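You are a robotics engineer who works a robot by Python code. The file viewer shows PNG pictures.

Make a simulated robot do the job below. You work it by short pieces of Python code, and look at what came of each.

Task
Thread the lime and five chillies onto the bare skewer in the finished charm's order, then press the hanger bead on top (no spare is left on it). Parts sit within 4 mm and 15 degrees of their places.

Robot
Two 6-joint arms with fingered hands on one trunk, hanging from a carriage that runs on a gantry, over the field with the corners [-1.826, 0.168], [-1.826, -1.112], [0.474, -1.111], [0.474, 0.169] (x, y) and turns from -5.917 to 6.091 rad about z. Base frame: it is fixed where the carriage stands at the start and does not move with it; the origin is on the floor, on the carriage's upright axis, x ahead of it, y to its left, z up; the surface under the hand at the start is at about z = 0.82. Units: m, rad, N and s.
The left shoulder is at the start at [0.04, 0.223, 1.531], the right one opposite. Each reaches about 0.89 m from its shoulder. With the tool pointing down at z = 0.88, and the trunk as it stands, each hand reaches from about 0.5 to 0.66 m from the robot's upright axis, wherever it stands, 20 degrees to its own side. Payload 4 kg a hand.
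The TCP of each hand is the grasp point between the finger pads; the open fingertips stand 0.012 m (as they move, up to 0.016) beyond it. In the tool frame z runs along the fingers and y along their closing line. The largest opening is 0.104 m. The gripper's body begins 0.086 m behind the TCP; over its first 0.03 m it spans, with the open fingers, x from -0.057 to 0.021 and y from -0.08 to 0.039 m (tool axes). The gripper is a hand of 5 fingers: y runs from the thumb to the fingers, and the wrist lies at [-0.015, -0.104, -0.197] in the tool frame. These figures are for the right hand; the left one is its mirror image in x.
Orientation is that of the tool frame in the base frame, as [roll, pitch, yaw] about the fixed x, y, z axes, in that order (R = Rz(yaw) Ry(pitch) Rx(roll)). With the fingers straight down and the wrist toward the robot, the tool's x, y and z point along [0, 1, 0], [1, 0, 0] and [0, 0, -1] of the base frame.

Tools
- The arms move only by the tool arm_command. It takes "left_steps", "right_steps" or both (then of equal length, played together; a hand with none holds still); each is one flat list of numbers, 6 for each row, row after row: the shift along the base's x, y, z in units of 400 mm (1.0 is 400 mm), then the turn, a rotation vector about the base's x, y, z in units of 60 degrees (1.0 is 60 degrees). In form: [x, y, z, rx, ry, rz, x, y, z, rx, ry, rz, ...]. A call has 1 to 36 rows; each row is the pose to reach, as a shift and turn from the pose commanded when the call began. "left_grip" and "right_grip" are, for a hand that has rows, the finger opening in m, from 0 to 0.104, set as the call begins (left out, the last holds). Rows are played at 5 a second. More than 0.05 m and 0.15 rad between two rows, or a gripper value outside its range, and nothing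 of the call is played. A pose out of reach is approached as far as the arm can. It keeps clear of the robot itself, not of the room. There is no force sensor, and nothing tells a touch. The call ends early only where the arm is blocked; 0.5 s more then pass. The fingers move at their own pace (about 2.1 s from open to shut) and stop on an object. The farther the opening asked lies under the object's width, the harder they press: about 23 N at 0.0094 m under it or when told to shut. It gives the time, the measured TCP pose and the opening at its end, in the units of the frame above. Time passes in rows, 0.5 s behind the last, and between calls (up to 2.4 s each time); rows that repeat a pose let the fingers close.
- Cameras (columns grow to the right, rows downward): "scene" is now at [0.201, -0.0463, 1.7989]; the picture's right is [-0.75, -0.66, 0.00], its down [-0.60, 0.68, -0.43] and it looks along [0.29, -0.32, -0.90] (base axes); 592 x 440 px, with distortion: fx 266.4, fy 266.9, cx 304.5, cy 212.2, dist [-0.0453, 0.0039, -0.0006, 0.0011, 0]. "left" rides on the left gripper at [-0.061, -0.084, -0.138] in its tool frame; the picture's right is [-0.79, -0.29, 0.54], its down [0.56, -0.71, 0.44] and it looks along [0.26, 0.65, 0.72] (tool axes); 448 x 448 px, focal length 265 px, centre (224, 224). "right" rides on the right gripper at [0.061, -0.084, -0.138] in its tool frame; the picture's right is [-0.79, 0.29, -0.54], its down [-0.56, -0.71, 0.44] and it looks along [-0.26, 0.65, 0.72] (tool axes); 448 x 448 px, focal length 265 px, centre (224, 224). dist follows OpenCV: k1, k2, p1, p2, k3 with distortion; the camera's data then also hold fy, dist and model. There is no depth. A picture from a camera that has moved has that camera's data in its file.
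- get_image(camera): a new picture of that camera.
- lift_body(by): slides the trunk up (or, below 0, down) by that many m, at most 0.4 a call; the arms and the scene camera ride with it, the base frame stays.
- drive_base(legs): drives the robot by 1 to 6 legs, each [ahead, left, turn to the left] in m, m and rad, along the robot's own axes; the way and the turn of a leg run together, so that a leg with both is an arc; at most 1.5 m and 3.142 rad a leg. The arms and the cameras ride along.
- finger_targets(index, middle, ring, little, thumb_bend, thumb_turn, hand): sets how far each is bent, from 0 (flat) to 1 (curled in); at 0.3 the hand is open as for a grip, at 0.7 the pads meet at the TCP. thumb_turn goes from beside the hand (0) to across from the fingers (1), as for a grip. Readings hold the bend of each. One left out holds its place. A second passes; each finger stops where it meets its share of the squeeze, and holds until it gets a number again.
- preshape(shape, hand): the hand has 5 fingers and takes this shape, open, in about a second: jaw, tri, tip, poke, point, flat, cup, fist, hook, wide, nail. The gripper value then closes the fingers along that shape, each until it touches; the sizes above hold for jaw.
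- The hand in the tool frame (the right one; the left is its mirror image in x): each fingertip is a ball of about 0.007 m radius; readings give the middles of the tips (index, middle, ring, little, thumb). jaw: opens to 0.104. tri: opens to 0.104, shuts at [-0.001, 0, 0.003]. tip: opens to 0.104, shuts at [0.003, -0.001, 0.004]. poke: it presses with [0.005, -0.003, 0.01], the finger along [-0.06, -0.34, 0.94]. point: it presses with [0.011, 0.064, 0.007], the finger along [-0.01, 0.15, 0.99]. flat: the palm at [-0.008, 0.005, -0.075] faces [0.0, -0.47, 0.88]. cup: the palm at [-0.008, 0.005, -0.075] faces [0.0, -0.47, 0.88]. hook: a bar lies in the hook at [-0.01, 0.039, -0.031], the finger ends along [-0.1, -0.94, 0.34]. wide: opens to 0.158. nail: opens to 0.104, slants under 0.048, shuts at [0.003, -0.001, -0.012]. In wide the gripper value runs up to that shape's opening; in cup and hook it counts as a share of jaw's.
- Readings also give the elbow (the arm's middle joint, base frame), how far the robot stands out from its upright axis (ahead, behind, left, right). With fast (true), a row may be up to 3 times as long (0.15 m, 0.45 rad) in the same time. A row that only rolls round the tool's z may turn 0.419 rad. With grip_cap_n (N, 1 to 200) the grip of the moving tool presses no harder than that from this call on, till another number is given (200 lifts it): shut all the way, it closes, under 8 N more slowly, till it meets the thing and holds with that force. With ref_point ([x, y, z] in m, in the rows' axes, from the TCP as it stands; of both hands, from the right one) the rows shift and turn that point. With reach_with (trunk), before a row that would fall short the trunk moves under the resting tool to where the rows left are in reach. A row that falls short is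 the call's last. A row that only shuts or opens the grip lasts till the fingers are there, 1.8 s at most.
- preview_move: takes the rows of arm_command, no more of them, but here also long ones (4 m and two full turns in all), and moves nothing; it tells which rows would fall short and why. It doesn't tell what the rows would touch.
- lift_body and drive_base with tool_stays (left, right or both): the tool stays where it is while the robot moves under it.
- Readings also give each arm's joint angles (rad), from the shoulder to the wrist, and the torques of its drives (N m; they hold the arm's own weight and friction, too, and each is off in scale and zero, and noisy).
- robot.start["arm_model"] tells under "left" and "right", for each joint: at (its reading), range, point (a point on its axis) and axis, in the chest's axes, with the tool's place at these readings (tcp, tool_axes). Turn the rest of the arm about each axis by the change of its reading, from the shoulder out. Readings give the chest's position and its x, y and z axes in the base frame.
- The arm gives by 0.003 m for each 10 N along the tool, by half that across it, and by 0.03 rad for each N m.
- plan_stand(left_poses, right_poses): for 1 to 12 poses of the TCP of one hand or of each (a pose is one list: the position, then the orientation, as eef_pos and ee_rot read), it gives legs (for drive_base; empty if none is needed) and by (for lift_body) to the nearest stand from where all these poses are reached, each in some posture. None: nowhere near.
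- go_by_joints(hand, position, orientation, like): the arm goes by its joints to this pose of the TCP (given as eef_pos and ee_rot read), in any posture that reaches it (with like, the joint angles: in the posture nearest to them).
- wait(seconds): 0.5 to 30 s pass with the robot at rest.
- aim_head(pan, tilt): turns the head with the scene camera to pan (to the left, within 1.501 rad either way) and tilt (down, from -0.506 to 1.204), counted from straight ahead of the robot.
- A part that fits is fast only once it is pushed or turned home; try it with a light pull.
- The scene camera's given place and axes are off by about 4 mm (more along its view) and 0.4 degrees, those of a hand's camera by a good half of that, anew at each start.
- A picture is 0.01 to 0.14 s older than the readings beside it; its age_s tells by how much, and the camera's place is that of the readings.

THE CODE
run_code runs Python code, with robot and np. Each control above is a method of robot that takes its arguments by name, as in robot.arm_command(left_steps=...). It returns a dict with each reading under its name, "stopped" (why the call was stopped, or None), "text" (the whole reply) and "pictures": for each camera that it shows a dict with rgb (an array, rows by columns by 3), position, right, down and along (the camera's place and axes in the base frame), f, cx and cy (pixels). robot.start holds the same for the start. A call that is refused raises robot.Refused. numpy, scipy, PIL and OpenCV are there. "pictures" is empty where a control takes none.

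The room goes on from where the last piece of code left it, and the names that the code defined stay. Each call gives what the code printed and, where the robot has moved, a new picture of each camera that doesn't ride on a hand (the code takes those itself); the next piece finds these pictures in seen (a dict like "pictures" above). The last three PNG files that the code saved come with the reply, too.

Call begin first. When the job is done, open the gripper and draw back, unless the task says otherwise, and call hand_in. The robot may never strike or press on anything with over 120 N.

Request:
begin()

```text
The code runs in /workdir/runs/start0.
t: 0.0
left_eef_pos: [0.6229, -0.0047, 0.9802]
left_ee_rot: [-3.141, -0.001, 1.569]
left_width: 0.1038
left_shape: jaw
left_bend: [0.3, 0.3, 0.3, 0.3, 0.3, 0.98]
left_fingertips: [[-0.0097, 0.0585, 0.0041], [0.0095, 0.0597, 0.0036], [0.031, 0.0591, 0.0004], [0.0553, 0.0555, -0.0179], [0.0002, -0.059, 0.0026]]
left_joint angles: [0.534, -0.274, 0.0, 0.873, 2.756, 0.794, -2.896]
left_joint torques: [22.36, -4.43, 0.34, 8.3, 0.63, -0.64, 0.08]
left_elbow: [0.2362, 0.132, 1.2627]
right_eef_pos: [0.3274, -0.4113, 1.0696]
right_ee_rot: [-3.141, 0.0, 1.57]
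right_width: 0.1038
right_shape: jaw
right_bend: [0.3, 0.3, 0.3, 0.3, 0.3, 0.98]
right_fingertips: [[0.0115, 0.0575, 0.0027], [-0.0096, 0.0587, 0.0042], [-0.0314, 0.0597, -0.0008], [-0.0545, 0.0556, -0.0183], [0.0002, -0.0587, 0.0022]]
right_joint angles: [-0.721, 0.929, 0.0, 2.161, 0.246, -0.728, 0.733]
right_joint torques: [1.53, 9.02, 0.12, 5.25, -1.14, 0.71, 0.18]
right_elbow: [-0.0742, -0.4957, 1.3568]
trunk travel left (down, up): [-0.704, 0.096]
robot x, y, heading: [0.0002, 0.0018, 0.003]
stands out: [0.699, 0.147, 0.291, 0.58]
chest position: [-0.0009, -0.0006, 1.5317]
chest axes: [[1.0, 0.0, 0.0], [0.0, 1.0, 0.0], [0.0, 0.0, 1.0]]
head pan, tilt: [-0.845, 1.126]
at 0 s; pictures: scene
```

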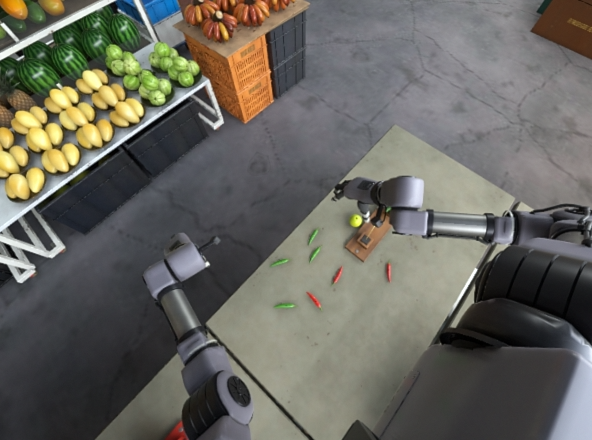

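```python
import numpy as np, cv2, json
from PIL import Image
for k,v in robot.start.items():
    if k not in('pictures','text'): print(k, v)
def save(name,img,s=1):
    im=Image.fromarray(img)
    if s!=1: im=im.resize((int(im.width*s),int(im.height*s)),Image.LANCZOS)
    im.save(name)
P={}
for c in ['scene','left','right']:
    r=robot.get_image(camera=c)
    p=r['pictures'][c]; P[c]=p
    print(c,{k:v for k,v in p.items() if k!='rgb'})
    save(c+'.png',p['rgb'],2)
```

```text
stopped None
t 0.0
left_eef_pos [0.6229, -0.0047, 0.9802]
left_ee_rot [-3.141, -0.001, 1.569]
left_width 0.1038
left_shape jaw
left_bend [0.3, 0.3, 0.3, 0.3, 0.3, 0.98]
left_fingertips [[-0.0097, 0.0585, 0.0041], [0.0095, 0.0597, 0.0036], [0.031, 0.0591, 0.0004], [0.0553, 0.0555, -0.0179], [0.0002, -0.059, 0.0026]]
left_joint angles [0.534, -0.274, 0.0, 0.873, 2.756, 0.794, -2.896]
left_joint torques [22.36, -4.43, 0.34, 8.3, 0.63, -0.64, 0.08]
left_elbow [0.2362, 0.132, 1.2627]
right_eef_pos [0.3274, -0.4113, 1.0696]
right_ee_rot [-3.141, 0.0, 1.57]
right_width 0.1038
right_shape jaw
right_bend [0.3, 0.3, 0.3, 0.3, 0.3, 0.98]
right_fingertips [[0.0115, 0.0575, 0.0027], [-0.0096, 0.0587, 0.0042], [-0.0314, 0.0597, -0.0008], [-0.0545, 0.0556, -0.0183], [0.0002, -0.0587, 0.0022]]
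right_joint angles [-0.721, 0.929, 0.0, 2.161, 0.246, -0.728, 0.733]
right_joint torques [1.53, 9.02, 0.12, 5.25, -1.14, 0.71, 0.18]
right_elbow [-0.0742, -0.4957, 1.3568]
trunk travel left (down, up) [-0.704, 0.096]
robot x, y, heading [0.0002, 0.0018, 0.003]
stands out [0.699, 0.147, 0.291, 0.58]
chest position [-0.0009, -0.0006, 1.5317]
chest axes [[1.0, 0.0, 0.0], [0.0, 1.0, 0.0], [0.0, 0.0, 1.0]]
head pan, tilt [-0.845, 1.126]
arm_model {'left': {'at': [0.53442, -0.27314, 0.0, 0.87232, 2.75587, 0.79482, -2.89498], 'range': [[-1.15192, 2.96706], [-0.40143, 2.56563], [0.0, 0.0], [0.03491, 2.51327], [-2.86234, 2.86234], [-2.00713, 2.00713], [-3.00197, 3.00197]], 'point': [[0.04, 0.1524, 0.0], [0.04, 0.223, 0.0], [0.0906, 0.1951, -0.0855], [0.2348, 0.1301, -0.2697], [0.3258, 0.1067, -0.313], [0.5183, 0.0096, -0.3522], [0.5513, 0.0096, -0.3961]], 'axis': [[0.0, -1.0, 0.0], [0.8606, 0.0, 0.5093], [0.0, 0.0, 0.0], [-0.1374, -0.9629, 0.2322], [-0.9744, 0.1735, 0.1429], [0.1942, 0.9699, 0.1468], [-0.6017, -0.0004, 0.7987]], 'slides': [False, False, False, False, False, False, False], 'tcp': [0.6227, -0.0053, -0.5494], 'tool_axes': [[-0.0008, 1.0, -0.0001], [1.0, 0.0008, -0.0001], [-0.0001, -0.0001, -1.0]]}, 'right': {'at': [-0.72152, 0.92834, 0.0, 2.16019, 0.24592, -0.72745, 0.73304], 'range': [[-1.15192, 2.96706], [-0.40143, 2.56563], [0.0, 0.0], [0.03491, 2.51327], [-2.86234, 2.86234], [-2.00713, 2.00713], [-3.00197, 3.00197]], 'point': [[0.04, -0.1523, 0.0], [0.04, -0.223, 0.0], [-0.0009, -0.3056, -0.0464], [-0.0735, -0.4985, -0.1748], [0.0126, -0.4747, -0.2268], [0.2234, -0.4277, -0.2644], [0.2565, -0.4277, -0.3083]], 'axis': [[0.0, -1.0, 0.0], [-0.7508, 0.0, 0.6605], [0.0, 0.0, 0.0], [0.5288, -0.5992, 0.6011], [0.8441, 0.445, -0.299], [0.5344, -0.7432, 0.4026], [0.6018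, 0.0001, -0.7986]], 'slides': [False, False, False, False, False, False, False], 'tcp': [0.3278, -0.4127, -0.4616], 'tool_axes': [[-0.0001, 1.0, 0.0001], [1.0, 0.0001, 0.0], [0.0, 0.0001, -1.0]]}}
scene {'position': array([ 0.201 , -0.0463,  1.7989]), 'right': array([-0.7481, -0.6636,  0.    ]), 'down': array([-0.5991,  0.6753, -0.4302]), 'along': array([ 0.2855, -0.3218, -0.9027]), 'f': 266.4, 'cx': 304.5, 'cy': 212.2, 'fy': 266.9, 'dist': array([-0.0453,  0.0039, -0.0006,  0.0011,  0.    ]), 'model': 'radial', 'age_s': 0.09}
left {'position': array([ 0.539 , -0.0656,  1.1186]), 'right': array([-0.2884, -0.7895, -0.5418]), 'down': array([-0.7072,  0.5571, -0.4354]), 'along': array([ 0.6455,  0.2576, -0.7189]), 'f': 264.7, 'cx': 224.0, 'cy': 224.0, 'age_s': 0.091}
right {'position': array([ 0.2436, -0.3526,  1.2056]), 'right': array([ 0.2866, -0.7888,  0.5438]), 'down': array([-0.707 , -0.5571, -0.4356]), 'along': array([ 0.6466, -0.2596, -0.7173]), 'f': 264.7, 'cx': 224.0, 'cy': 224.0, 'age_s': 0.081}
at 0 s; pictures: scene.png, left.png, right.png
```

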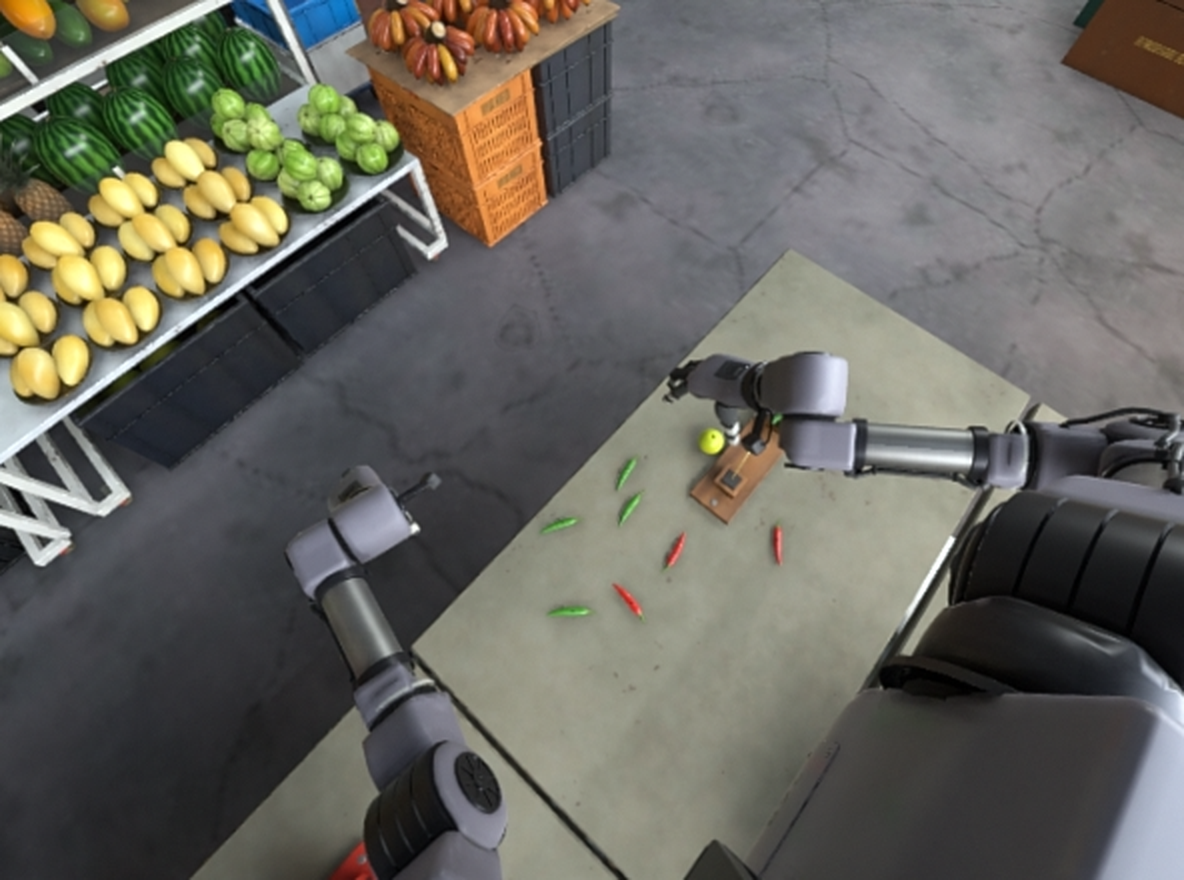

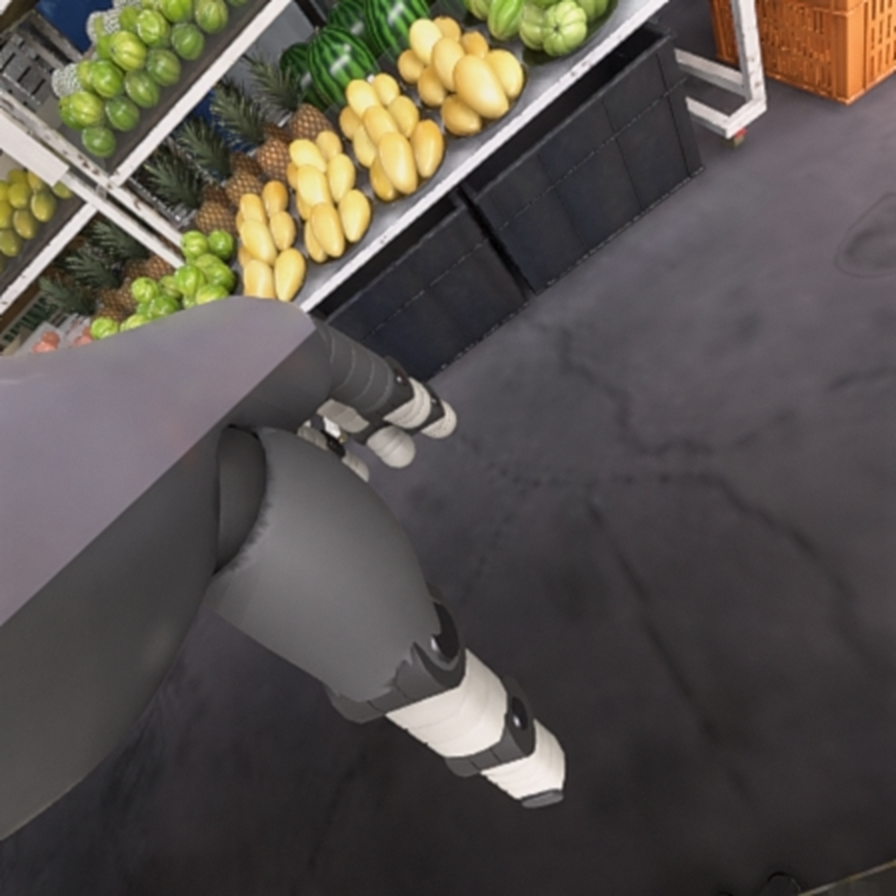

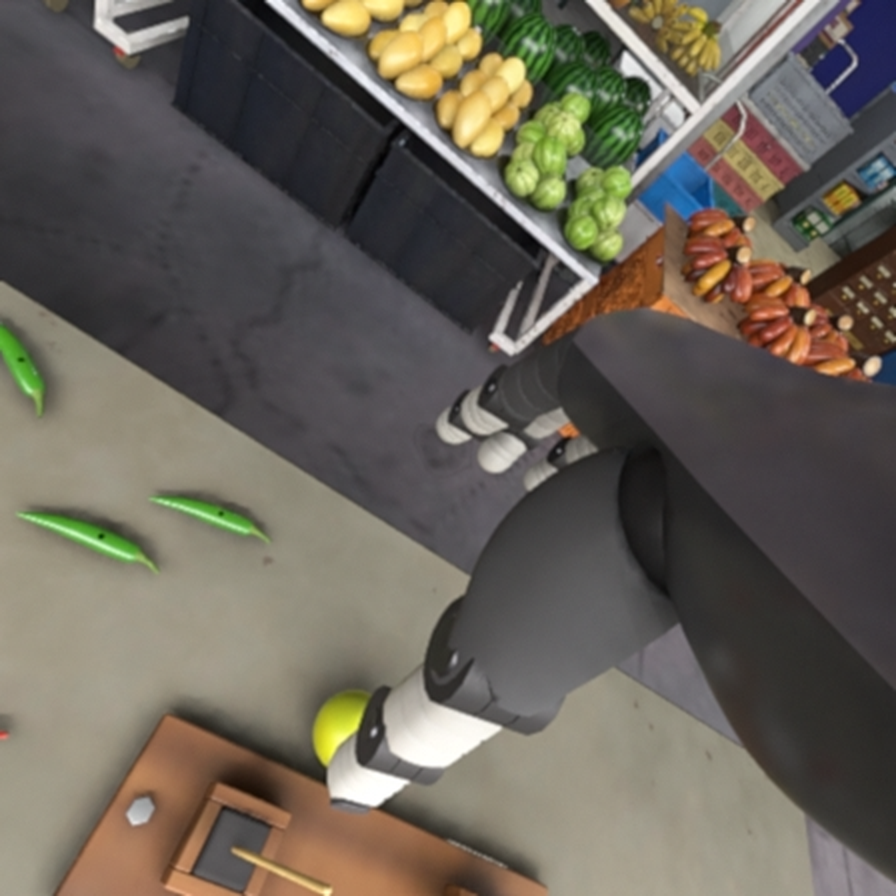

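```python
from scipy.spatial.transform import Rotation as Rot
def ray(p,u,v):
    if 'dist' in p:
        K=np.array([[p['f'],0,p['cx']],[0,p['fy'],p['cy']],[0,0,1]])
        x,y=cv2.undistortPoints(np.array([[[u,v]]],float),K,np.array(p['dist']))[0,0]
    else:
        x=(u-p['cx'])/p['f']; y=(v-p['cy'])/p['f']
    d=np.array(p['along'])+x*np.array(p['right'])+y*np.array(p['down'])
    return np.array(p['position']),d/np.linalg.norm(d)
def onz(p,u,v,z):
    o,d=ray(p,u,v); return o+d*(z-o[2])/d[2]
def proj(p,X):
    X=np.atleast_2d(X)-np.array(p['position'])
    c=np.stack([X@p['right'],X@p['down'],X@p['along']],1)
    if 'dist' in p:
        K=np.array([[p['f'],0,p['cx']],[0,p['fy'],p['cy']],[0,0,1]])
        return cv2.projectPoints(c,np.zeros(3),np.zeros(3),K,np.array(p['dist']))[0][:,0]
    return np.stack([p['cx']+p['f']*c[:,0]/c[:,2],p['cy']+p['f']*c[:,1]/c[:,2]],1)
def tri(obs):
    A=np.zeros((3,3));b=np.zeros(3);L=[]
    for p,u,v in obs:
        o,d=ray(p,u,v);M=np.eye(3)-np.outer(d,d);A+=M;b+=M@o;L.append((o,M))
    X=np.linalg.solve(A,b)
    return X,[round(float(np.linalg.norm(M@(X-o)))*1000,1) for o,M in L]
def crop(name,p,u0,v0,u1,v1,s=6,grid=10):
    from PIL import ImageDraw
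    img=p['rgb'] if isinstance(p,dict) else p
    im=Image.fromarray(img).crop((u0,v0,u1,v1)); im=im.resize((im.width*s,im.height*s),Image.BICUBIC)
    d=ImageDraw.Draw(im)
    if grid:
        for u in range((u0+grid-1)//grid*grid,u1,grid):
            x=(u-u0+.5)*s; d.line([x,0,x,6],fill='yellow'); d.text((x+2,6),str(u),fill='yellow')
        for v in range((v0+grid-1)//grid*grid,v1,grid):
            y=(v-v0+.5)*s; d.line([0,y,6,y],fill='yellow'); d.text((8,y-5),str(v),fill='yellow')
    if name: im.save(name)
    return im
np.set_printoptions(precision=4,suppress=True,linewidth=150)
s=P['scene']
for n,(u,v) in dict(lime=(356,220),g1=(313,237),g2=(315,254),g3=(280,262),g4=(285,306),r1=(314,300),r2=(338,275),r3=(389,272),sk=(365,240),bead=(358,251),c1=(395,125),c2=(207,323),c3=(515,198),c4=(310,440)).items():
    print(n,onz(s,u,v,0.83))
crop('a.png',s,250,170,430,330,6)
```

```text
lime [ 0.3314 -0.502   0.83  ]
g1 [ 0.4127 -0.3343  0.83  ]
g2 [ 0.3628 -0.288   0.83  ]
g3 [ 0.4399 -0.1786  0.83  ]
g4 [ 0.3193 -0.0774  0.83  ]
r1 [ 0.2572 -0.1595  0.83  ]
r2 [ 0.249  -0.2837  0.83  ]
r3 [ 0.1154 -0.4157  0.83  ]
sk [ 0.2548 -0.4576  0.83  ]
bead [ 0.2488 -0.4045  0.83  ]
c1 [ 0.4896 -1.0288  0.83  ]
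c2 [0.4791 0.1413 0.83  ]
c3 [-0.117  -1.0341  0.83  ]
c4 [0.0051 0.1513 0.83  ]
at 0 s; pictures: a.png
```

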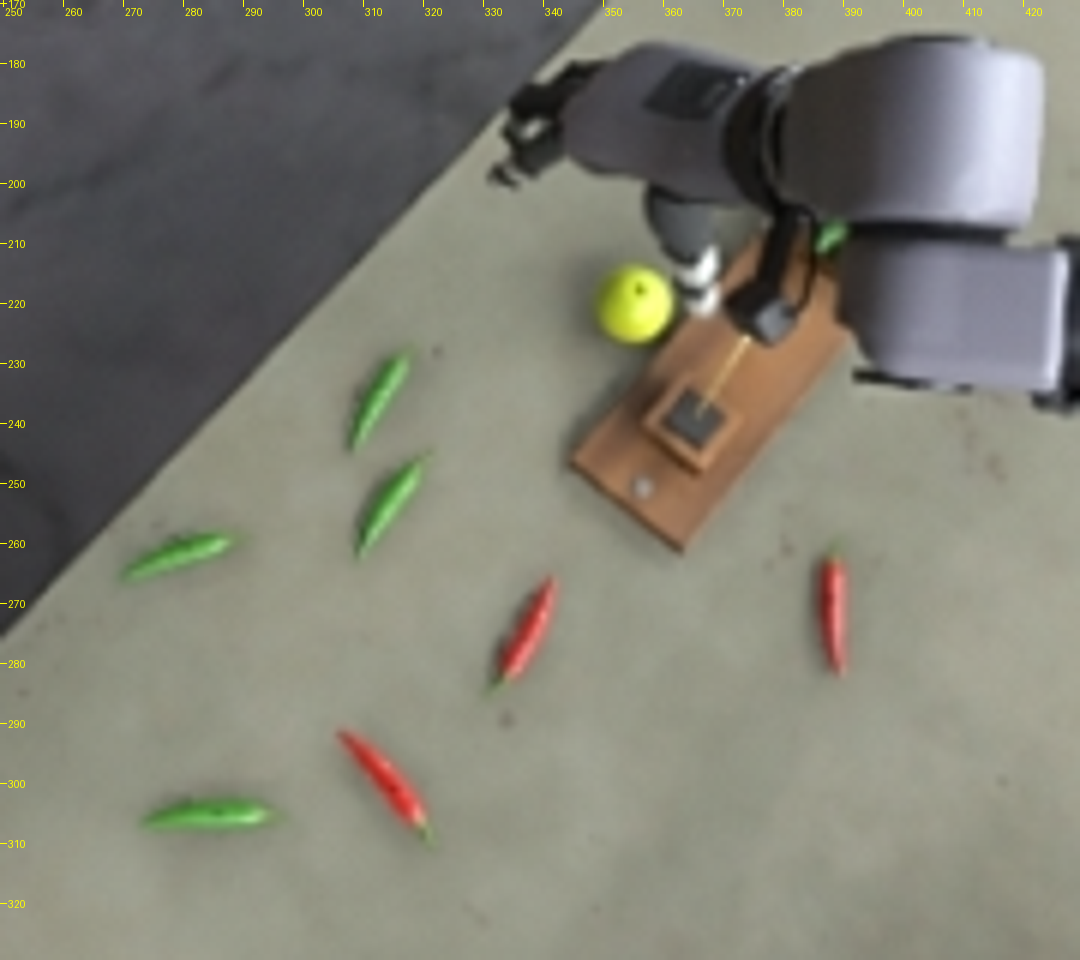

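```python
ims=[]
for pan,tilt in [(1.4,1.0),(0.3,1.1),(-1.5,0.9)]:
    r=robot.aim_head(pan=pan,tilt=tilt)
    p=robot.get_image(camera='scene')['pictures']['scene']
    ims.append(p['rgb'])
for i,im in enumerate(ims): save(f'h{i}.png',im,1.5)
print(r['text'])
```

```text
t: 6.4
left_eef_pos: [0.6229, -0.0047, 0.9802]
left_ee_rot: [-3.141, -0.001, 1.569]
left_width: 0.1038
left_shape: jaw
left_bend: [0.3, 0.3, 0.3, 0.3, 0.3, 0.98]
left_fingertips: [[-0.0097, 0.0585, 0.0041], [0.0095, 0.0597, 0.0036], [0.031, 0.0591, 0.0004], [0.0553, 0.0555, -0.0179], [0.0002, -0.059, 0.0026]]
left_joint angles: [0.534, -0.274, 0.0, 0.873, 2.756, 0.794, -2.896]
left_joint torques: [22.77, -5.03, 0.31, 8.41, 0.62, -0.62, 0.05]
left_elbow: [0.2362, 0.132, 1.2627]
right_eef_pos: [0.3274, -0.4113, 1.0696]
right_ee_rot: [-3.141, 0.0, 1.57]
right_width: 0.1038
right_shape: jaw
right_bend: [0.3, 0.3, 0.3, 0.3, 0.3, 0.98]
right_fingertips: [[0.0115, 0.0575, 0.0027], [-0.0096, 0.0587, 0.0042], [-0.0314, 0.0597, -0.0008], [-0.0545, 0.0556, -0.0183], [0.0002, -0.0587, 0.0022]]
right_joint angles: [-0.721, 0.929, 0.0, 2.161, 0.246, -0.728, 0.733]
right_joint torques: [1.64, 9.1, 0.4, 5.34, -1.14, 0.71, 0.15]
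right_elbow: [-0.0742, -0.4957, 1.3568]
trunk travel left (down, up): [-0.704, 0.096]
robot x, y, heading: [0.0002, 0.0018, 0.003]
stands out: [0.699, 0.147, 0.291, 0.58]
chest position: [-0.0009, -0.0006, 1.5317]
chest axes: [[1.0, 0.0, 0.0], [0.0, 1.0, 0.0], [0.0, 0.0, 1.0]]
head pan, tilt: [-1.497, 0.899]
at 6 s; pictures: scene, h0.png, h1.png, h2.png
```

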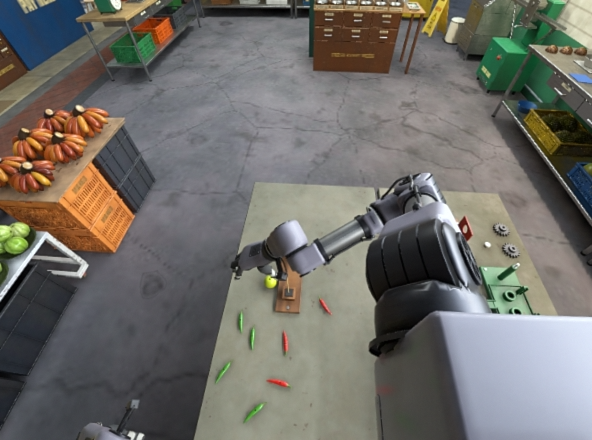

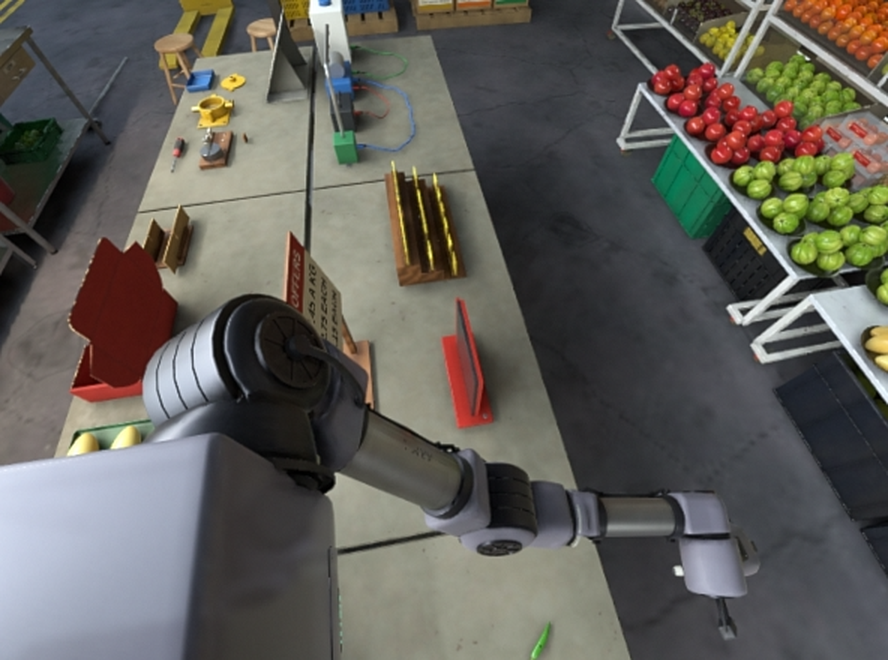

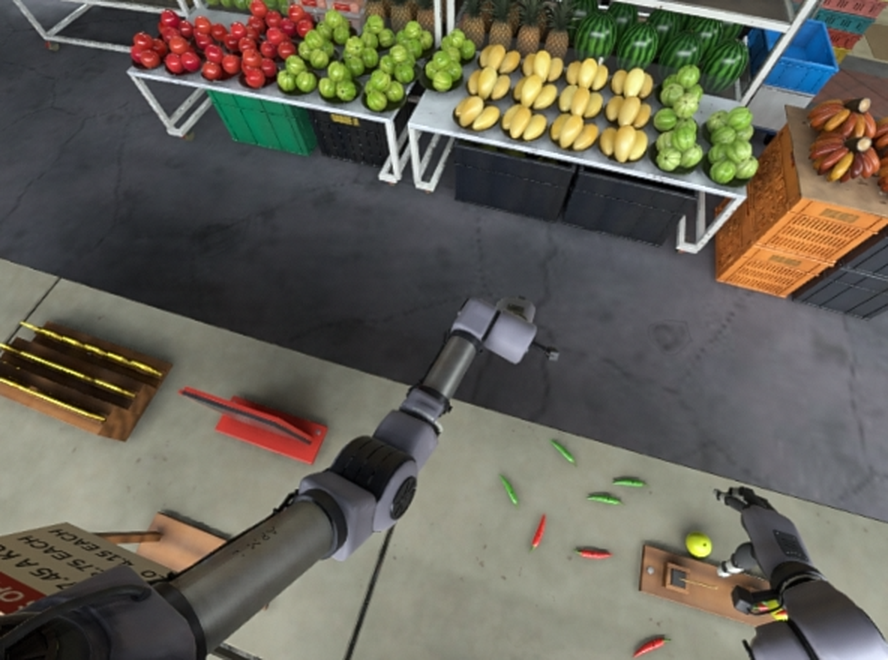

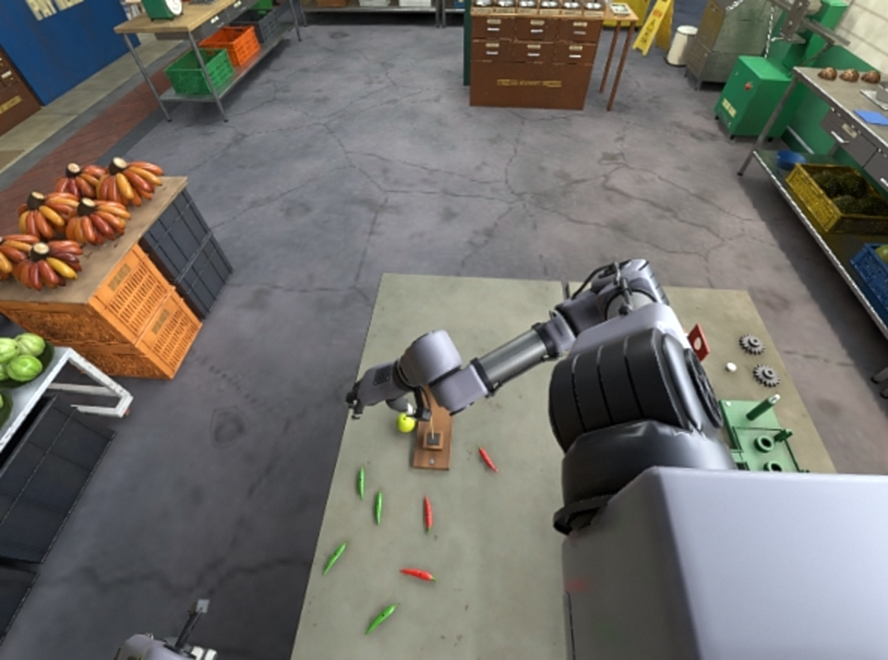

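```python
last=r
def pose(h,r=None):
    r=r or last
    return np.array(r[h+'_eef_pos'],float), Rot.from_euler('xyz',r[h+'_ee_rot'])
def RD(yaw_deg,tilt=0):
    # fingers down; yaw 0: tool y along +x. tilt>0: fingers lean away from the wrist side
    return Rot.from_euler('z',yaw_deg,degrees=True)*Rot.from_euler('y',-tilt,degrees=True)*Rot.from_matrix(np.array([[0,1,0],[1,0,0],[0,0,-1]]).T)
CMD={}
def sync(h=None):
    for k in ([h] if h else ['left','right']): CMD[k]=pose(k)
sync()
def rows_for(h,wps,step=0.03,astep=0.12):
    p0,R0=CMD[h]; rows=[]; pp,Rp=p0,R0
    for p,R in wps:
        p=pp if p is None else np.array(p,float); R=Rp if R is None else R
        rv=(R*Rp.inv()).as_rotvec()
        n=max(1,int(np.ceil(max(np.linalg.norm(p-pp)/step,np.linalg.norm(rv)/astep)-1e-6)))
        for i in range(1,n+1):
            pi=pp+(p-pp)*i/n; Ri=Rot.from_rotvec(rv*i/n)*Rp
            rows.append((pi,Ri))
        pp,Rp=p,R
    return rows
def flat(h,rows):
    p0,R0=CMD[h]; o=[]
    for p,R in rows: o+=list((p-p0)/0.4)+list((R*R0.inv()).as_rotvec()/np.radians(60))
    return [float(x) for x in o]
def rep(h):
    p,R=pose(h); pc,Rc=CMD[h]
    print(h,'pos',p,'err mm',np.round((p-pc)*1000,1),'rot err deg',np.round(np.degrees((R*Rc.inv()).as_rotvec()),1),'w',last[h+'_width'],'q',last[h+'_joint angles'],'stopped',last['stopped'])
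def go(h,wps,grip=None,step=0.03,astep=0.12,hold=0,quiet=False,**kw):
    global last
    rows=rows_for(h,wps,step,astep); rows+= [rows[-1]]*hold
    while rows:
        ch=rows[:20] if len(rows)>20 and astep>0.1 else rows[:36]; rows=rows[len(ch):]
        a={h+'_steps':flat(h,ch)}
        if grip is not None: a[h+'_grip']=grip
        last=robot.arm_command(**a,**kw)
        CMD[h]=ch[-1]
        if last['stopped']:
            rep(h); print(last['text'][:600]); sync(h); return False
    if not quiet: rep(h)
    return True
def mv(h,p=None,R=None,**kw): return go(h,[(p,R)],**kw)
def rel(h,d,**kw): return mv(h,CMD[h][0]+np.array(d),**kw)
def prev(h,wps):
    r=robot.preview_move(**{h+'_steps':flat(h,[(np.array(p,float),R) for p,R in wps])}); print(r['text'])
def pic(c):
    global last
    r=robot.get_image(camera=c); return r['pictures'][c]
rel('left',[-0.05,0.03,0.10])
rel('right',[0,-0.03,0.05])
last=robot.drive_base(legs=[[-0.25,0,0]]); print(last['text']); sync()
last=robot.aim_head(pan=-0.8,tilt=1.0)
```

```text
left pos [ 0.6212 -0.0058  0.9821] err mm [ 48.3 -31.1 -98.1] rot err deg [-0.   0.   0.1] w 0.1038 q [0.525, -0.276, 0.0, 0.892, 2.758, 0.805, -2.901] stopped None
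right pos [ 0.3276 -0.4223  1.0865] err mm [  0.2  19.  -33.1] rot err deg [ 0.  -0.1  0.1] w 0.1037 q [-0.946, 1.293, 0.0, 2.124, -0.04, -0.548, 1.325] stopped None
t: 9.3
left_eef_pos: [0.3681, -0.0047, 0.9824]
left_ee_rot: [-3.141, -0.001, 1.571]
left_width: 0.104
left_shape: jaw
left_bend: [0.3, 0.3, 0.3, 0.3, 0.3, 0.98]
left_fingertips: [[-0.0097, 0.0585, 0.0041], [0.0095, 0.0597, 0.0036], [0.031, 0.0591, 0.0004], [0.0553, 0.0555, -0.0179], [0.0002, -0.059, 0.0026]]
left_joint angles: [0.524, -0.274, 0.0, 0.894, 2.758, 0.803, -2.902]
left_joint torques: [23.67, -4.71, 0.44, 8.25, 0.7, -0.63, 0.09]
left_elbow: [-0.0191, 0.1304, 1.2591]
right_eef_pos: [0.075, -0.4228, 1.0858]
right_ee_rot: [-3.141, 0.0, 1.572]
right_width: 0.1037
right_shape: jaw
right_bend: [0.3, 0.3, 0.3, 0.3, 0.3, 0.98]
right_fingertips: [[0.0115, 0.0575, 0.0027], [-0.0096, 0.0587, 0.0042], [-0.0314, 0.0597, -0.0008], [-0.0545, 0.0556, -0.0183], [0.0002, -0.0587, 0.0022]]
right_joint angles: [-0.944, 1.29, 0.0, 2.124, -0.038, -0.546, 1.321]
right_joint torques: [3.55, 8.47, 0.25, 3.42, -0.95, 0.31, 0.15]
right_elbow: [-0.2711, -0.5546, 1.4501]
trunk travel left (down, up): [-0.704, 0.096]
robot x, y, heading: [-0.2481, -0.0006, 0.002]
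stands out: [0.696, 0.094, 0.291, 0.63]
chest position: [-0.2525, -0.0001, 1.5313]
chest axes: [[1.0, 0.0001, -0.0013], [-0.0001, 1.0, 0.0], [0.0013, 0.0, 1.0]]
head pan, tilt: [-1.499, 0.899]
at 11 s; pictures: scene
```

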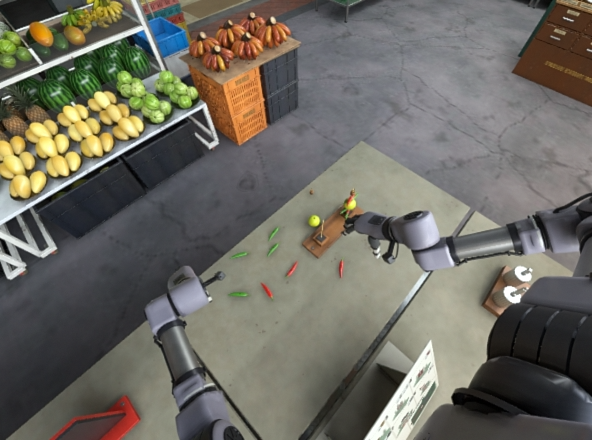

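```python
AM=robot.start['arm_model']
from scipy.optimize import least_squares
IDX=[0,1,3,4,5,6]
def _rm(a,t):
    K=np.array([[0,-a[2],a[1]],[a[2],0,-a[0]],[-a[1],a[0],0]]); return np.eye(3)+np.sin(t)*K+(1-np.cos(t))*K@K
AMn={h:dict(at=np.array(AM[h]['at']),pt=np.array(AM[h]['point']),ax=np.array([np.array(a)/max(np.linalg.norm(a),1e-9) for a in AM[h]['axis']]),rg=np.array(AM[h]['range']),tcp=np.array(AM[h]['tcp']),R=np.array(AM[h]['tool_axes']).T) for h in AM}
def fk(h,q,full=False):
    m=AMn[h]; R=np.eye(3); t=np.zeros(3); pts=[];axs=[]
    for i in IDX:
        pts.append(R@m['pt'][i]+t); axs.append(R@m['ax'][i])
        Ri=_rm(m['ax'][i],q[i]-m['at'][i]); ti=m['pt'][i]-Ri@m['pt'][i]
        t=R@ti+t; R=R@Ri
    p=R@m['tcp']+t
    if full: return p,R@m['R'],np.array(pts),np.array(axs)
    return p,R@m['R']
def jac(h,q):
    p,R,pts,axs=fk(h,q,True)
    return p,R,np.vstack([np.cross(axs,p-pts).T,axs.T])
def ik(h,p,R,q0,it=60):
    q=np.array(q0,float); rg=AMn[h]['rg']
    for k in range(it):
        pc,Rc,J=jac(h,q)
        e=np.r_[p-pc,0.3*Rot.from_matrix(R@Rc.T).as_rotvec()]
        if np.linalg.norm(e)<1e-5: break
        J=J.copy(); J[3:]*=0.3
        dq=J.T@np.linalg.solve(J@J.T+(1e-5+0.02*e@e)*np.eye(6),e)
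        dq*=min(1,0.4/np.abs(dq).max())
        q[IDX]+=dq; q=np.clip(q,rg[:,0],rg[:,1])
    return q,np.linalg.norm(e)
def chest(r=None):
    r=r or last; return np.array(r['chest position']),np.array(r['chest axes']).T
def stand(x,y,hd,z): return np.array([x,y,z]),Rot.from_euler('z',hd).as_matrix()
def ikw(h,p,R,q0=None,ch=None):
    c,C=ch or chest()
    q,e=ik(h,C.T@(np.array(p)-c),C.T@R.as_matrix(),last[h+'_joint angles'] if q0 is None else q0)
    rg=AMn[h]['rg'][IDX]; mg=np.minimum(q[IDX]-rg[:,0],rg[:,1]-q[IDX]).min()
    J=jac(h,q)[2].copy(); J[3:]*=0.3
    return q,e,mg,np.linalg.svd(J)[1][-1]
for h in ['left','right']:
    p,R=fk(h,last[h+'_joint angles']); c,C=chest(); print(h,C@p+c,last[h+'_eef_pos'], ikw(h,*pose(h)))
S=pic('scene'); Rr=pic('right'); L=pic('left')
crop('a.png',S,280,170,380,270,9); save('b.png',Rr['rgb'],2); save('c.png',L['rgb'],2)
```

```text
left [ 0.3706 -0.0043  0.9825] [0.3702, -0.0041, 0.9823] (array([ 0.5228, -0.2743,  0.    ,  0.8949,  2.7582,  0.8053, -2.904 ]), np.float64(9.772471877519189e-07), np.float64(0.09795162337507346), np.float64(0.0794326104753761))
right [ 0.0774 -0.4226  1.0861] [0.0777, -0.4227, 1.0866] (array([-0.9502,  1.3054,  0.    ,  2.1216, -0.0456, -0.5445,  1.3434]), np.float64(0.0003234497523899018), np.float64(0.2016779149721295), np.float64(1.4467204780878771e-16))
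at 11 s; pictures: a.png, b.png, c.png
```

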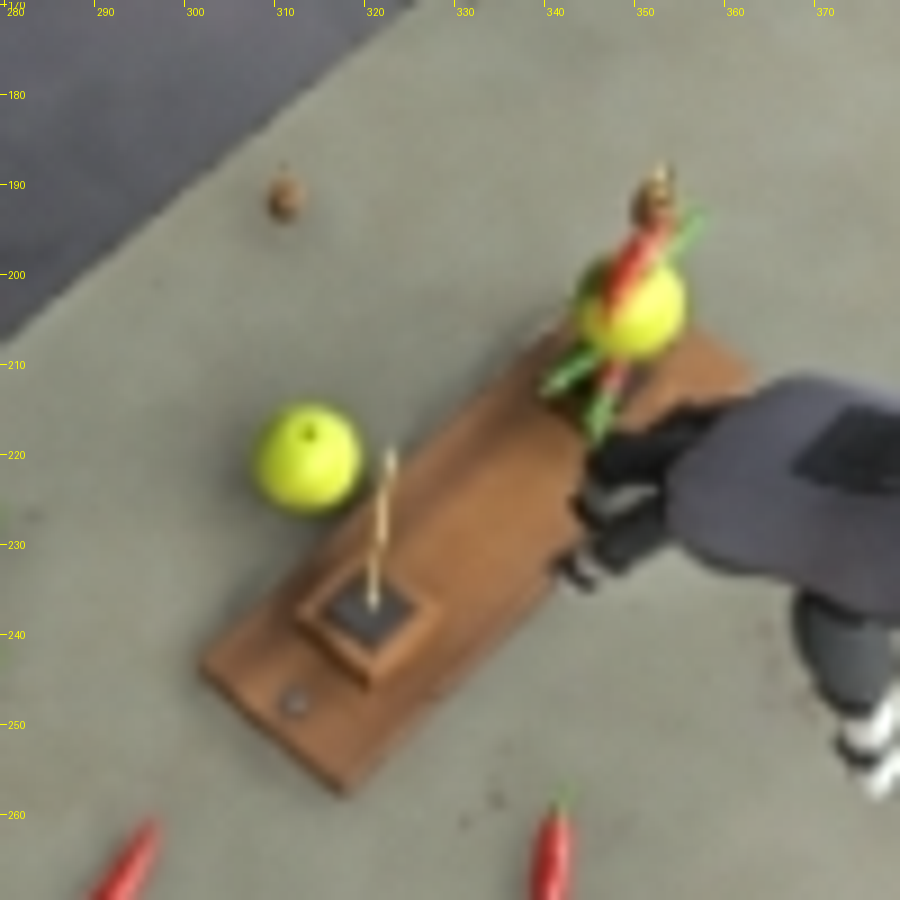

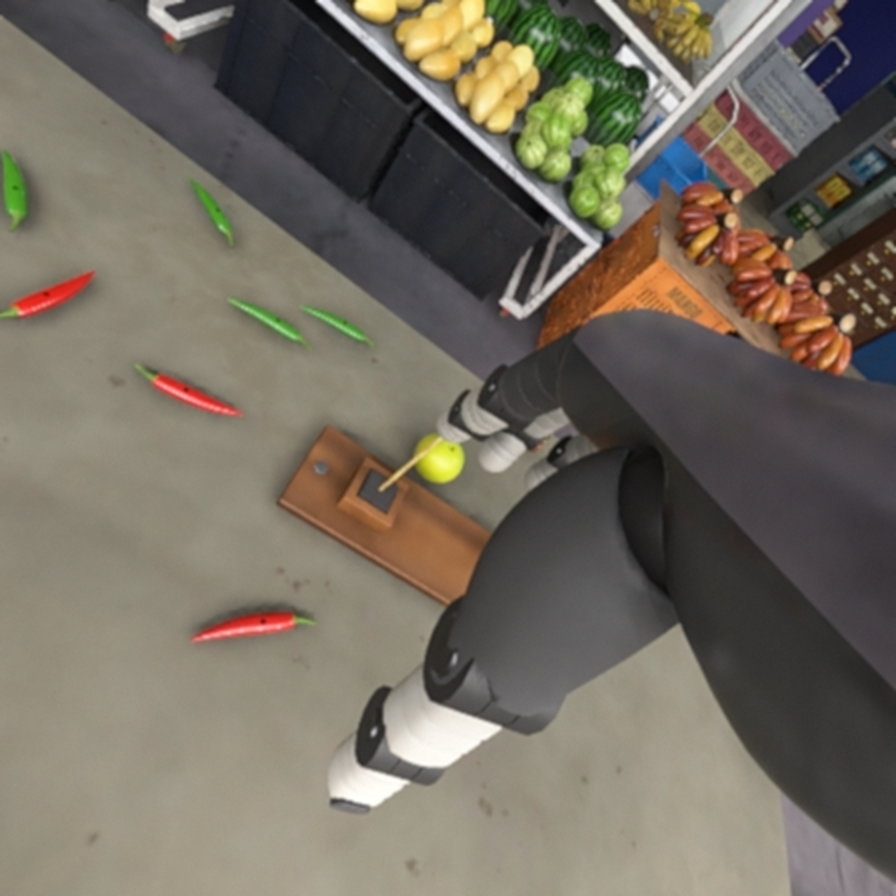

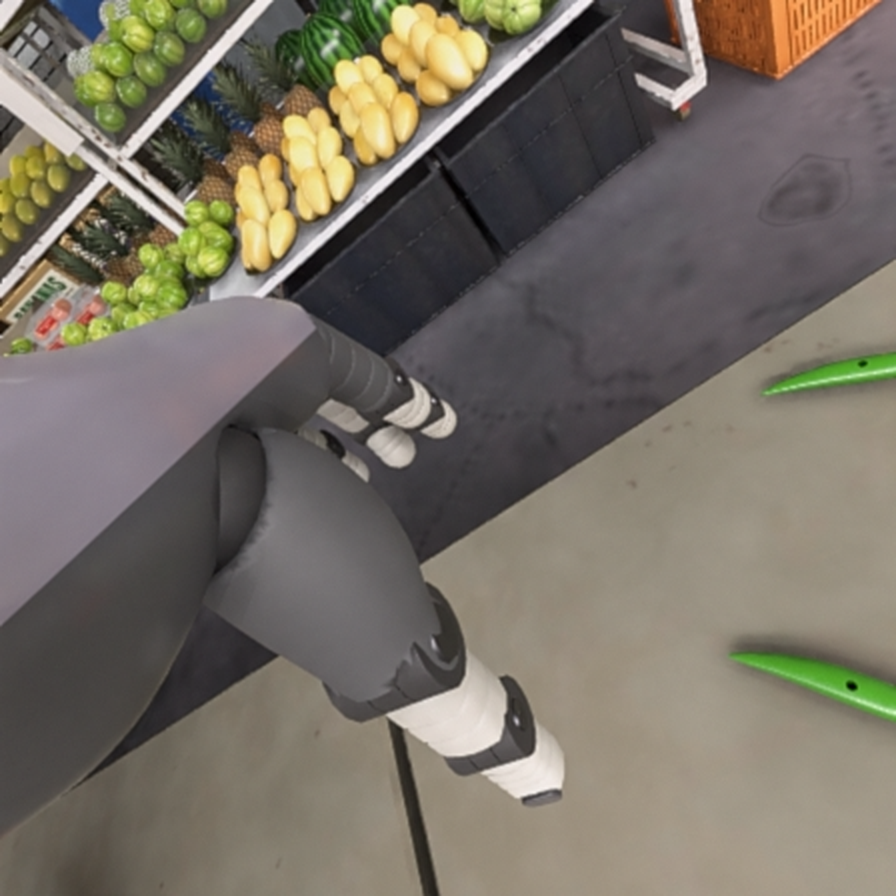

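```python
import time
def sig(h,q):
    J=jac(h,q)[2].copy(); J[3:]*=0.3
    return np.linalg.svd(J)[1][-1], np.linalg.det(J)
def margin(h,q):
    rg=AMn[h]['rg'][IDX]; return np.minimum(q[IDX]-rg[:,0],rg[:,1]-q[IDX]).min()
print(sig('right',np.array(AM['right']['at'])),sig('left',np.array(AM['left']['at'])))
t0=time.time()
seed=np.array([0.1,0.3,0,1.3,0.1,-0.7,0.2])
for dz in [-0.5,-0.6,-0.68]:
  for yaw in [-30,0,30,60]:
    print('dz',dz,'yaw',yaw,' cols y=-0.5..0.0')
    for x in [0.3,0.4,0.5,0.6,0.7]:
        s=''
        for y in [-0.5,-0.4,-0.3,-0.2,-0.1,0]:
            q,e=ik('right',np.array([x,y,dz]),RD(yaw).as_matrix(),seed,40)
            s+= '     --    ' if e>1e-3 else ' %4.0f/%4.2f '%(sig('right',q)[0]*1000*np.sign(sig('right',q)[1]),margin('right',q))
        print(x,s)
print(time.time()-t0)
```

```text
(np.float64(0.04241984834457861), np.float64(-0.00015519410258583183)) (np.float64(0.07669530099215761), np.float64(-0.0006676441991006692))
dz -0.5 yaw -30  cols y=-0.5..0.0
0.3   -54/0.39   -93/0.39  -109/0.29      --         --         --    
0.4  -109/0.71  -121/0.59  -122/0.32      --         --         --    
0.5  -137/0.87  -136/0.62  -131/0.34  -120/0.07      --         --    
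0.6  -102/0.75  -122/0.57  -121/0.36  -112/0.15      --         --    
0.7      --      -25/0.32   -52/0.37   -47/0.22      --         --    
dz -0.5 yaw 0  cols y=-0.5..0.0
0.3   -14/0.22   -69/0.40   -96/0.28  -103/0.01      --         --    
0.4   -87/0.73  -109/0.56  -116/0.48  -119/0.11      --         --    
0.5  -108/1.02  -131/0.79  -135/0.49  -132/0.18      --         --    
0.6   -82/0.85  -119/0.68  -139/0.47  -128/0.24  -111/0.04      --    
0.7      --       -0/0.21   -62/0.45   -68/0.28   -49/0.13      --    
dz -0.5 yaw 30  cols y=-0.5..0.0
0.3    -6/0.08   -54/0.40   -84/0.28   -92/0.24      --         --    
0.4   -81/0.85   -99/0.62  -107/0.49  -113/0.33      --         --    
0.5   -89/0.92  -119/0.87  -131/0.65  -135/0.35  -137/0.05      --    
0.6   -27/0.56   -87/0.77  -116/0.58  -132/0.36  -132/0.15      --    
0.7      --         --         --      -40/0.38   -34/0.21      --    
dz -0.5 yaw 60  cols y=-0.5..0.0
0.3   -47/0.60   -58/0.53   -80/0.35   -87/0.28      --         --    
0.4   -80/0.76   -99/0.78  -110/0.61  -112/0.48  -115/0.10      --    
0.5   -56/0.56   -98/0.59  -128/0.55  -140/0.46  -141/0.19      --    
0.6      --      -22/0.51   -76/0.62   -97/0.45  -103/0.25   -91/0.07 
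0.7      --         --         --         --         --         --    
dz -0.6 yaw -30  cols y=-0.5..0.0
0.3   -93/0.63  -105/0.65   -97/0.34   -76/0.03      --         --    
0.4  -108/0.85  -114/0.62  -105/0.35   -90/0.09      --         --    
0.5  -104/0.76  -109/0.57  -103/0.36   -93/0.15      --         --    
0.6   -12/0.24   -68/0.54   -74/0.37   -69/0.21   -53/0.07      --    
0.7      --         --         --         --         --         --    
dz -0.6 yaw 0  cols y=-0.5..0.0
0.3   -65/0.60  -103/0.61  -123/0.51  -113/0.15      --         --    
0.4   -82/0.96  -110/0.77  -124/0.49  -113/0.19      --         --    
0.5   -79/0.88  -107/0.69  -120/0.47  -109/0.24   -87/0.03      --    
0.6      --      -67/0.63   -97/0.46   -86/0.27   -65/0.11      --    
0.7      --         --         --         --         --         --    
dz -0.6 yaw 30  cols y=-0.5..0.0
0.3   -61/0.69   -81/0.65  -109/0.61  -122/0.34      --         --    
0.4   -78/1.08   -97/0.91  -118/0.65  -130/0.35  -130/0.06      --    
0.5   -49/0.79   -91/0.80  -115/0.60  -130/0.36  -127/0.13      --    
0.6      --         --      -65/0.55   -84/0.37   -83/0.19   -52/0.04 
0.7      --         --         --         --         --         --    
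dz -0.6 yaw 60  cols y=-0.5..0.0
0.3   -80/0.91   -98/0.80  -111/0.68  -119/0.48  -126/0.13      --    
0.4   -61/0.75   -99/0.81  -122/0.74  -133/0.47  -138/0.18      --    
0.5      --      -57/0.76   -94/0.66  -114/0.45  -121/0.23  -112/0.04 
0.6      --         --         --      -18/0.42   -28/0.28      --    
0.7      --         --         --         --         --         --    
dz -0.68 yaw -30  cols y=-0.5..0.0
0.3   -59/0.80   -66/0.60   -62/0.37   -56/0.15      --         --    
0.4   -68/0.75   -74/0.57   -70/0.37   -65/0.18   -65/0.02      --    
0.5   -42/0.48   -58/0.54   -60/0.38   -59/0.22   -54/0.08      --    
0.6      --         --         --         --         --         --    
0.7      --         --         --         --         --         --    
dz -0.68 yaw 0  cols y=-0.5..0.0
0.3   -51/0.80   -74/0.73   -86/0.48   -72/0.22      --         --    
0.4   -57/0.88   -80/0.69   -90/0.47   -77/0.24   -51/0.05      --    
0.5    -0/0.30   -66/0.64   -81/0.46   -67/0.27   -44/0.11   -31/0.02 
0.6      --         --         --         --         --         --    
0.7      --         --         --         --         --         --    
dz -0.68 yaw 30  cols y=-0.5..0.0
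0.3   -60/0.94   -72/0.81   -93/0.64  -109/0.36  -109/0.09      --    
0.4   -43/0.76   -76/0.81   -96/0.60  -110/0.37  -107/0.14      --    
0.5      --      -35/0.62   -74/0.57   -91/0.37   -94/0.19   -58/0.03 
0.6      --         --         --         --         --         --    
0.7      --         --         --         --         --         --    
dz -0.68 yaw 60  cols y=-0.5..0.0
0.3   -48/0.81   -87/0.93  -105/0.73  -120/0.47  -129/0.20      --    
0.4      --      -61/0.84   -94/0.67  -112/0.46  -121/0.24  -118/0.04 
0.5      --         --      -19/0.47   -60/0.45   -66/0.27   -44/0.11 
0.6      --         --         --         --         --         --    
0.7      --         --         --         --         --         --    
7.291544437408447
at 11 s; pictures: none, as the robot has not moved
```

```python
S0=S
last=robot.lift_body(by=0.09); sync()
last=robot.aim_head(pan=-1.2,tilt=1.2)
S=pic('scene'); save('a.png',S['rgb'],2); save('b.png',S0['rgb'],2)
print(S['position'],S0['position'],last['chest position'])
```

```text
[-0.0705 -0.0525  1.8853] [-0.042  -0.0504  1.8076] [-0.2512, -0.0012, 1.6217]
at 14 s; pictures: scene, a.png, b.png
```

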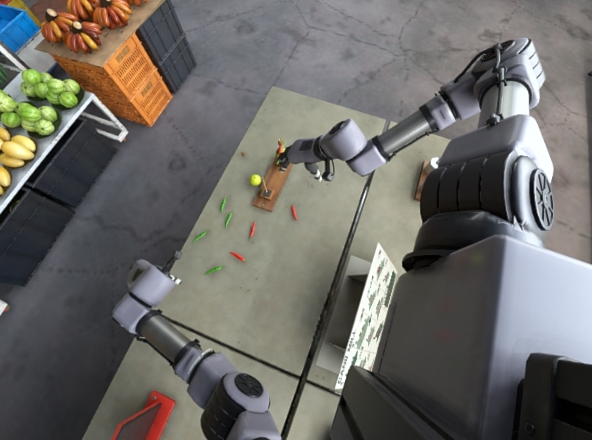

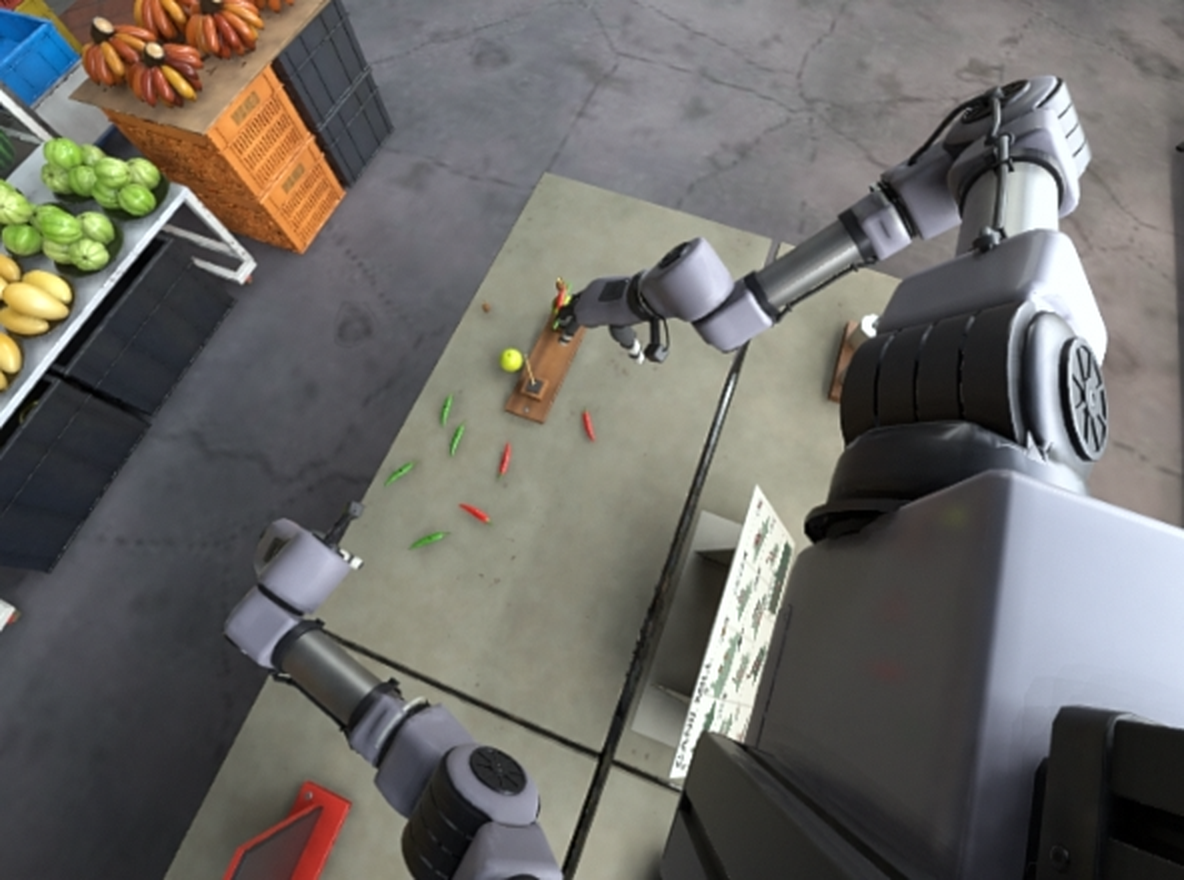

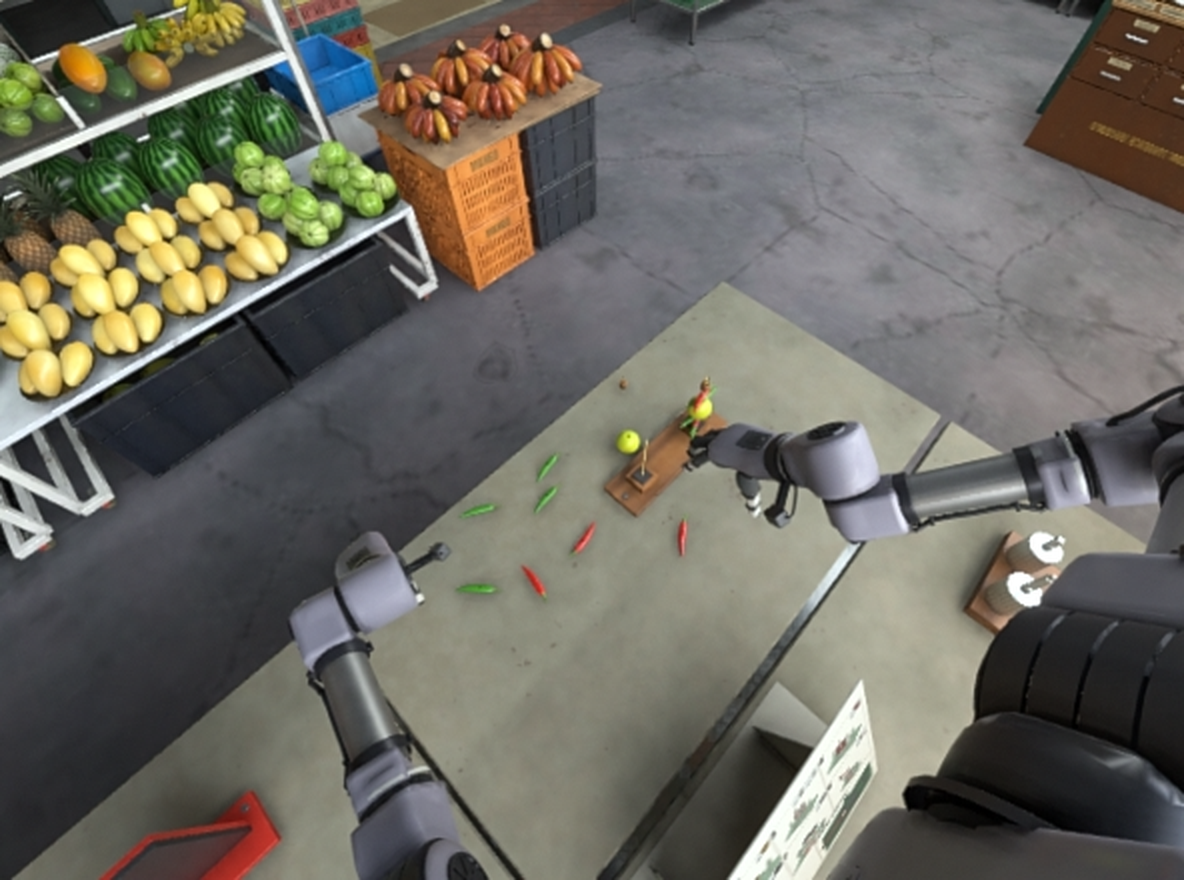

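```python
print('poster',tri([(S0,431,340.5),(S,378,243)]), onz(S,351,255.5,0.82),onz(S0,389.5,341.5,0.82))
print('lime hole',tri([(P['scene'],356,217.5),(S0,313.8,217.5)]))
print('skewer base',tri([(P['scene'],366,238),(S0,321,237),(P['right'],116.5,425.5),(Rr,190,244.5)]))
print('skewer tip',tri([(S0,323,219.5),(P['right'],166,445.5)]))
print('bead',onz(S0,311,192,0.83))
print('charm top',onz(S0,352.5,191,0.96))
print('bolt',tri([(P['scene'],356.5,250.5),(S0,312,247.3),(P['right'],70.5,405),(Rr,160,234)]))
print('hole g1',tri([(P['right'],50.5,268),(Rr,135.5,160)]))
```

```text
poster (array([-0.1978, -0.3096,  1.14  ]), [1.1, 1.1]) [-0.1635 -0.3316  0.82  ] [-0.171  -0.3317  0.82  ]
lime hole (array([ 0.3326, -0.4919,  0.8671]), [0.9, 0.9])
skewer base (array([ 0.2496, -0.4541,  0.8513]), [6.7, 6.1, 8.2, 3.6])
skewer tip (array([ 0.2425, -0.4357,  1.0223]), [1.2, 1.2])
bead [ 0.4498 -0.5992  0.83  ]
charm top [ 0.2693 -0.6452  0.96  ]
bolt (array([ 0.2505, -0.4035,  0.826 ]), [4.0, 7.1, 7.8, 3.5])
hole g1 (array([ 0.3574, -0.2947,  0.823 ]), [2.9, 2.9])
at 14 s; pictures: none, as the robot has not moved
```

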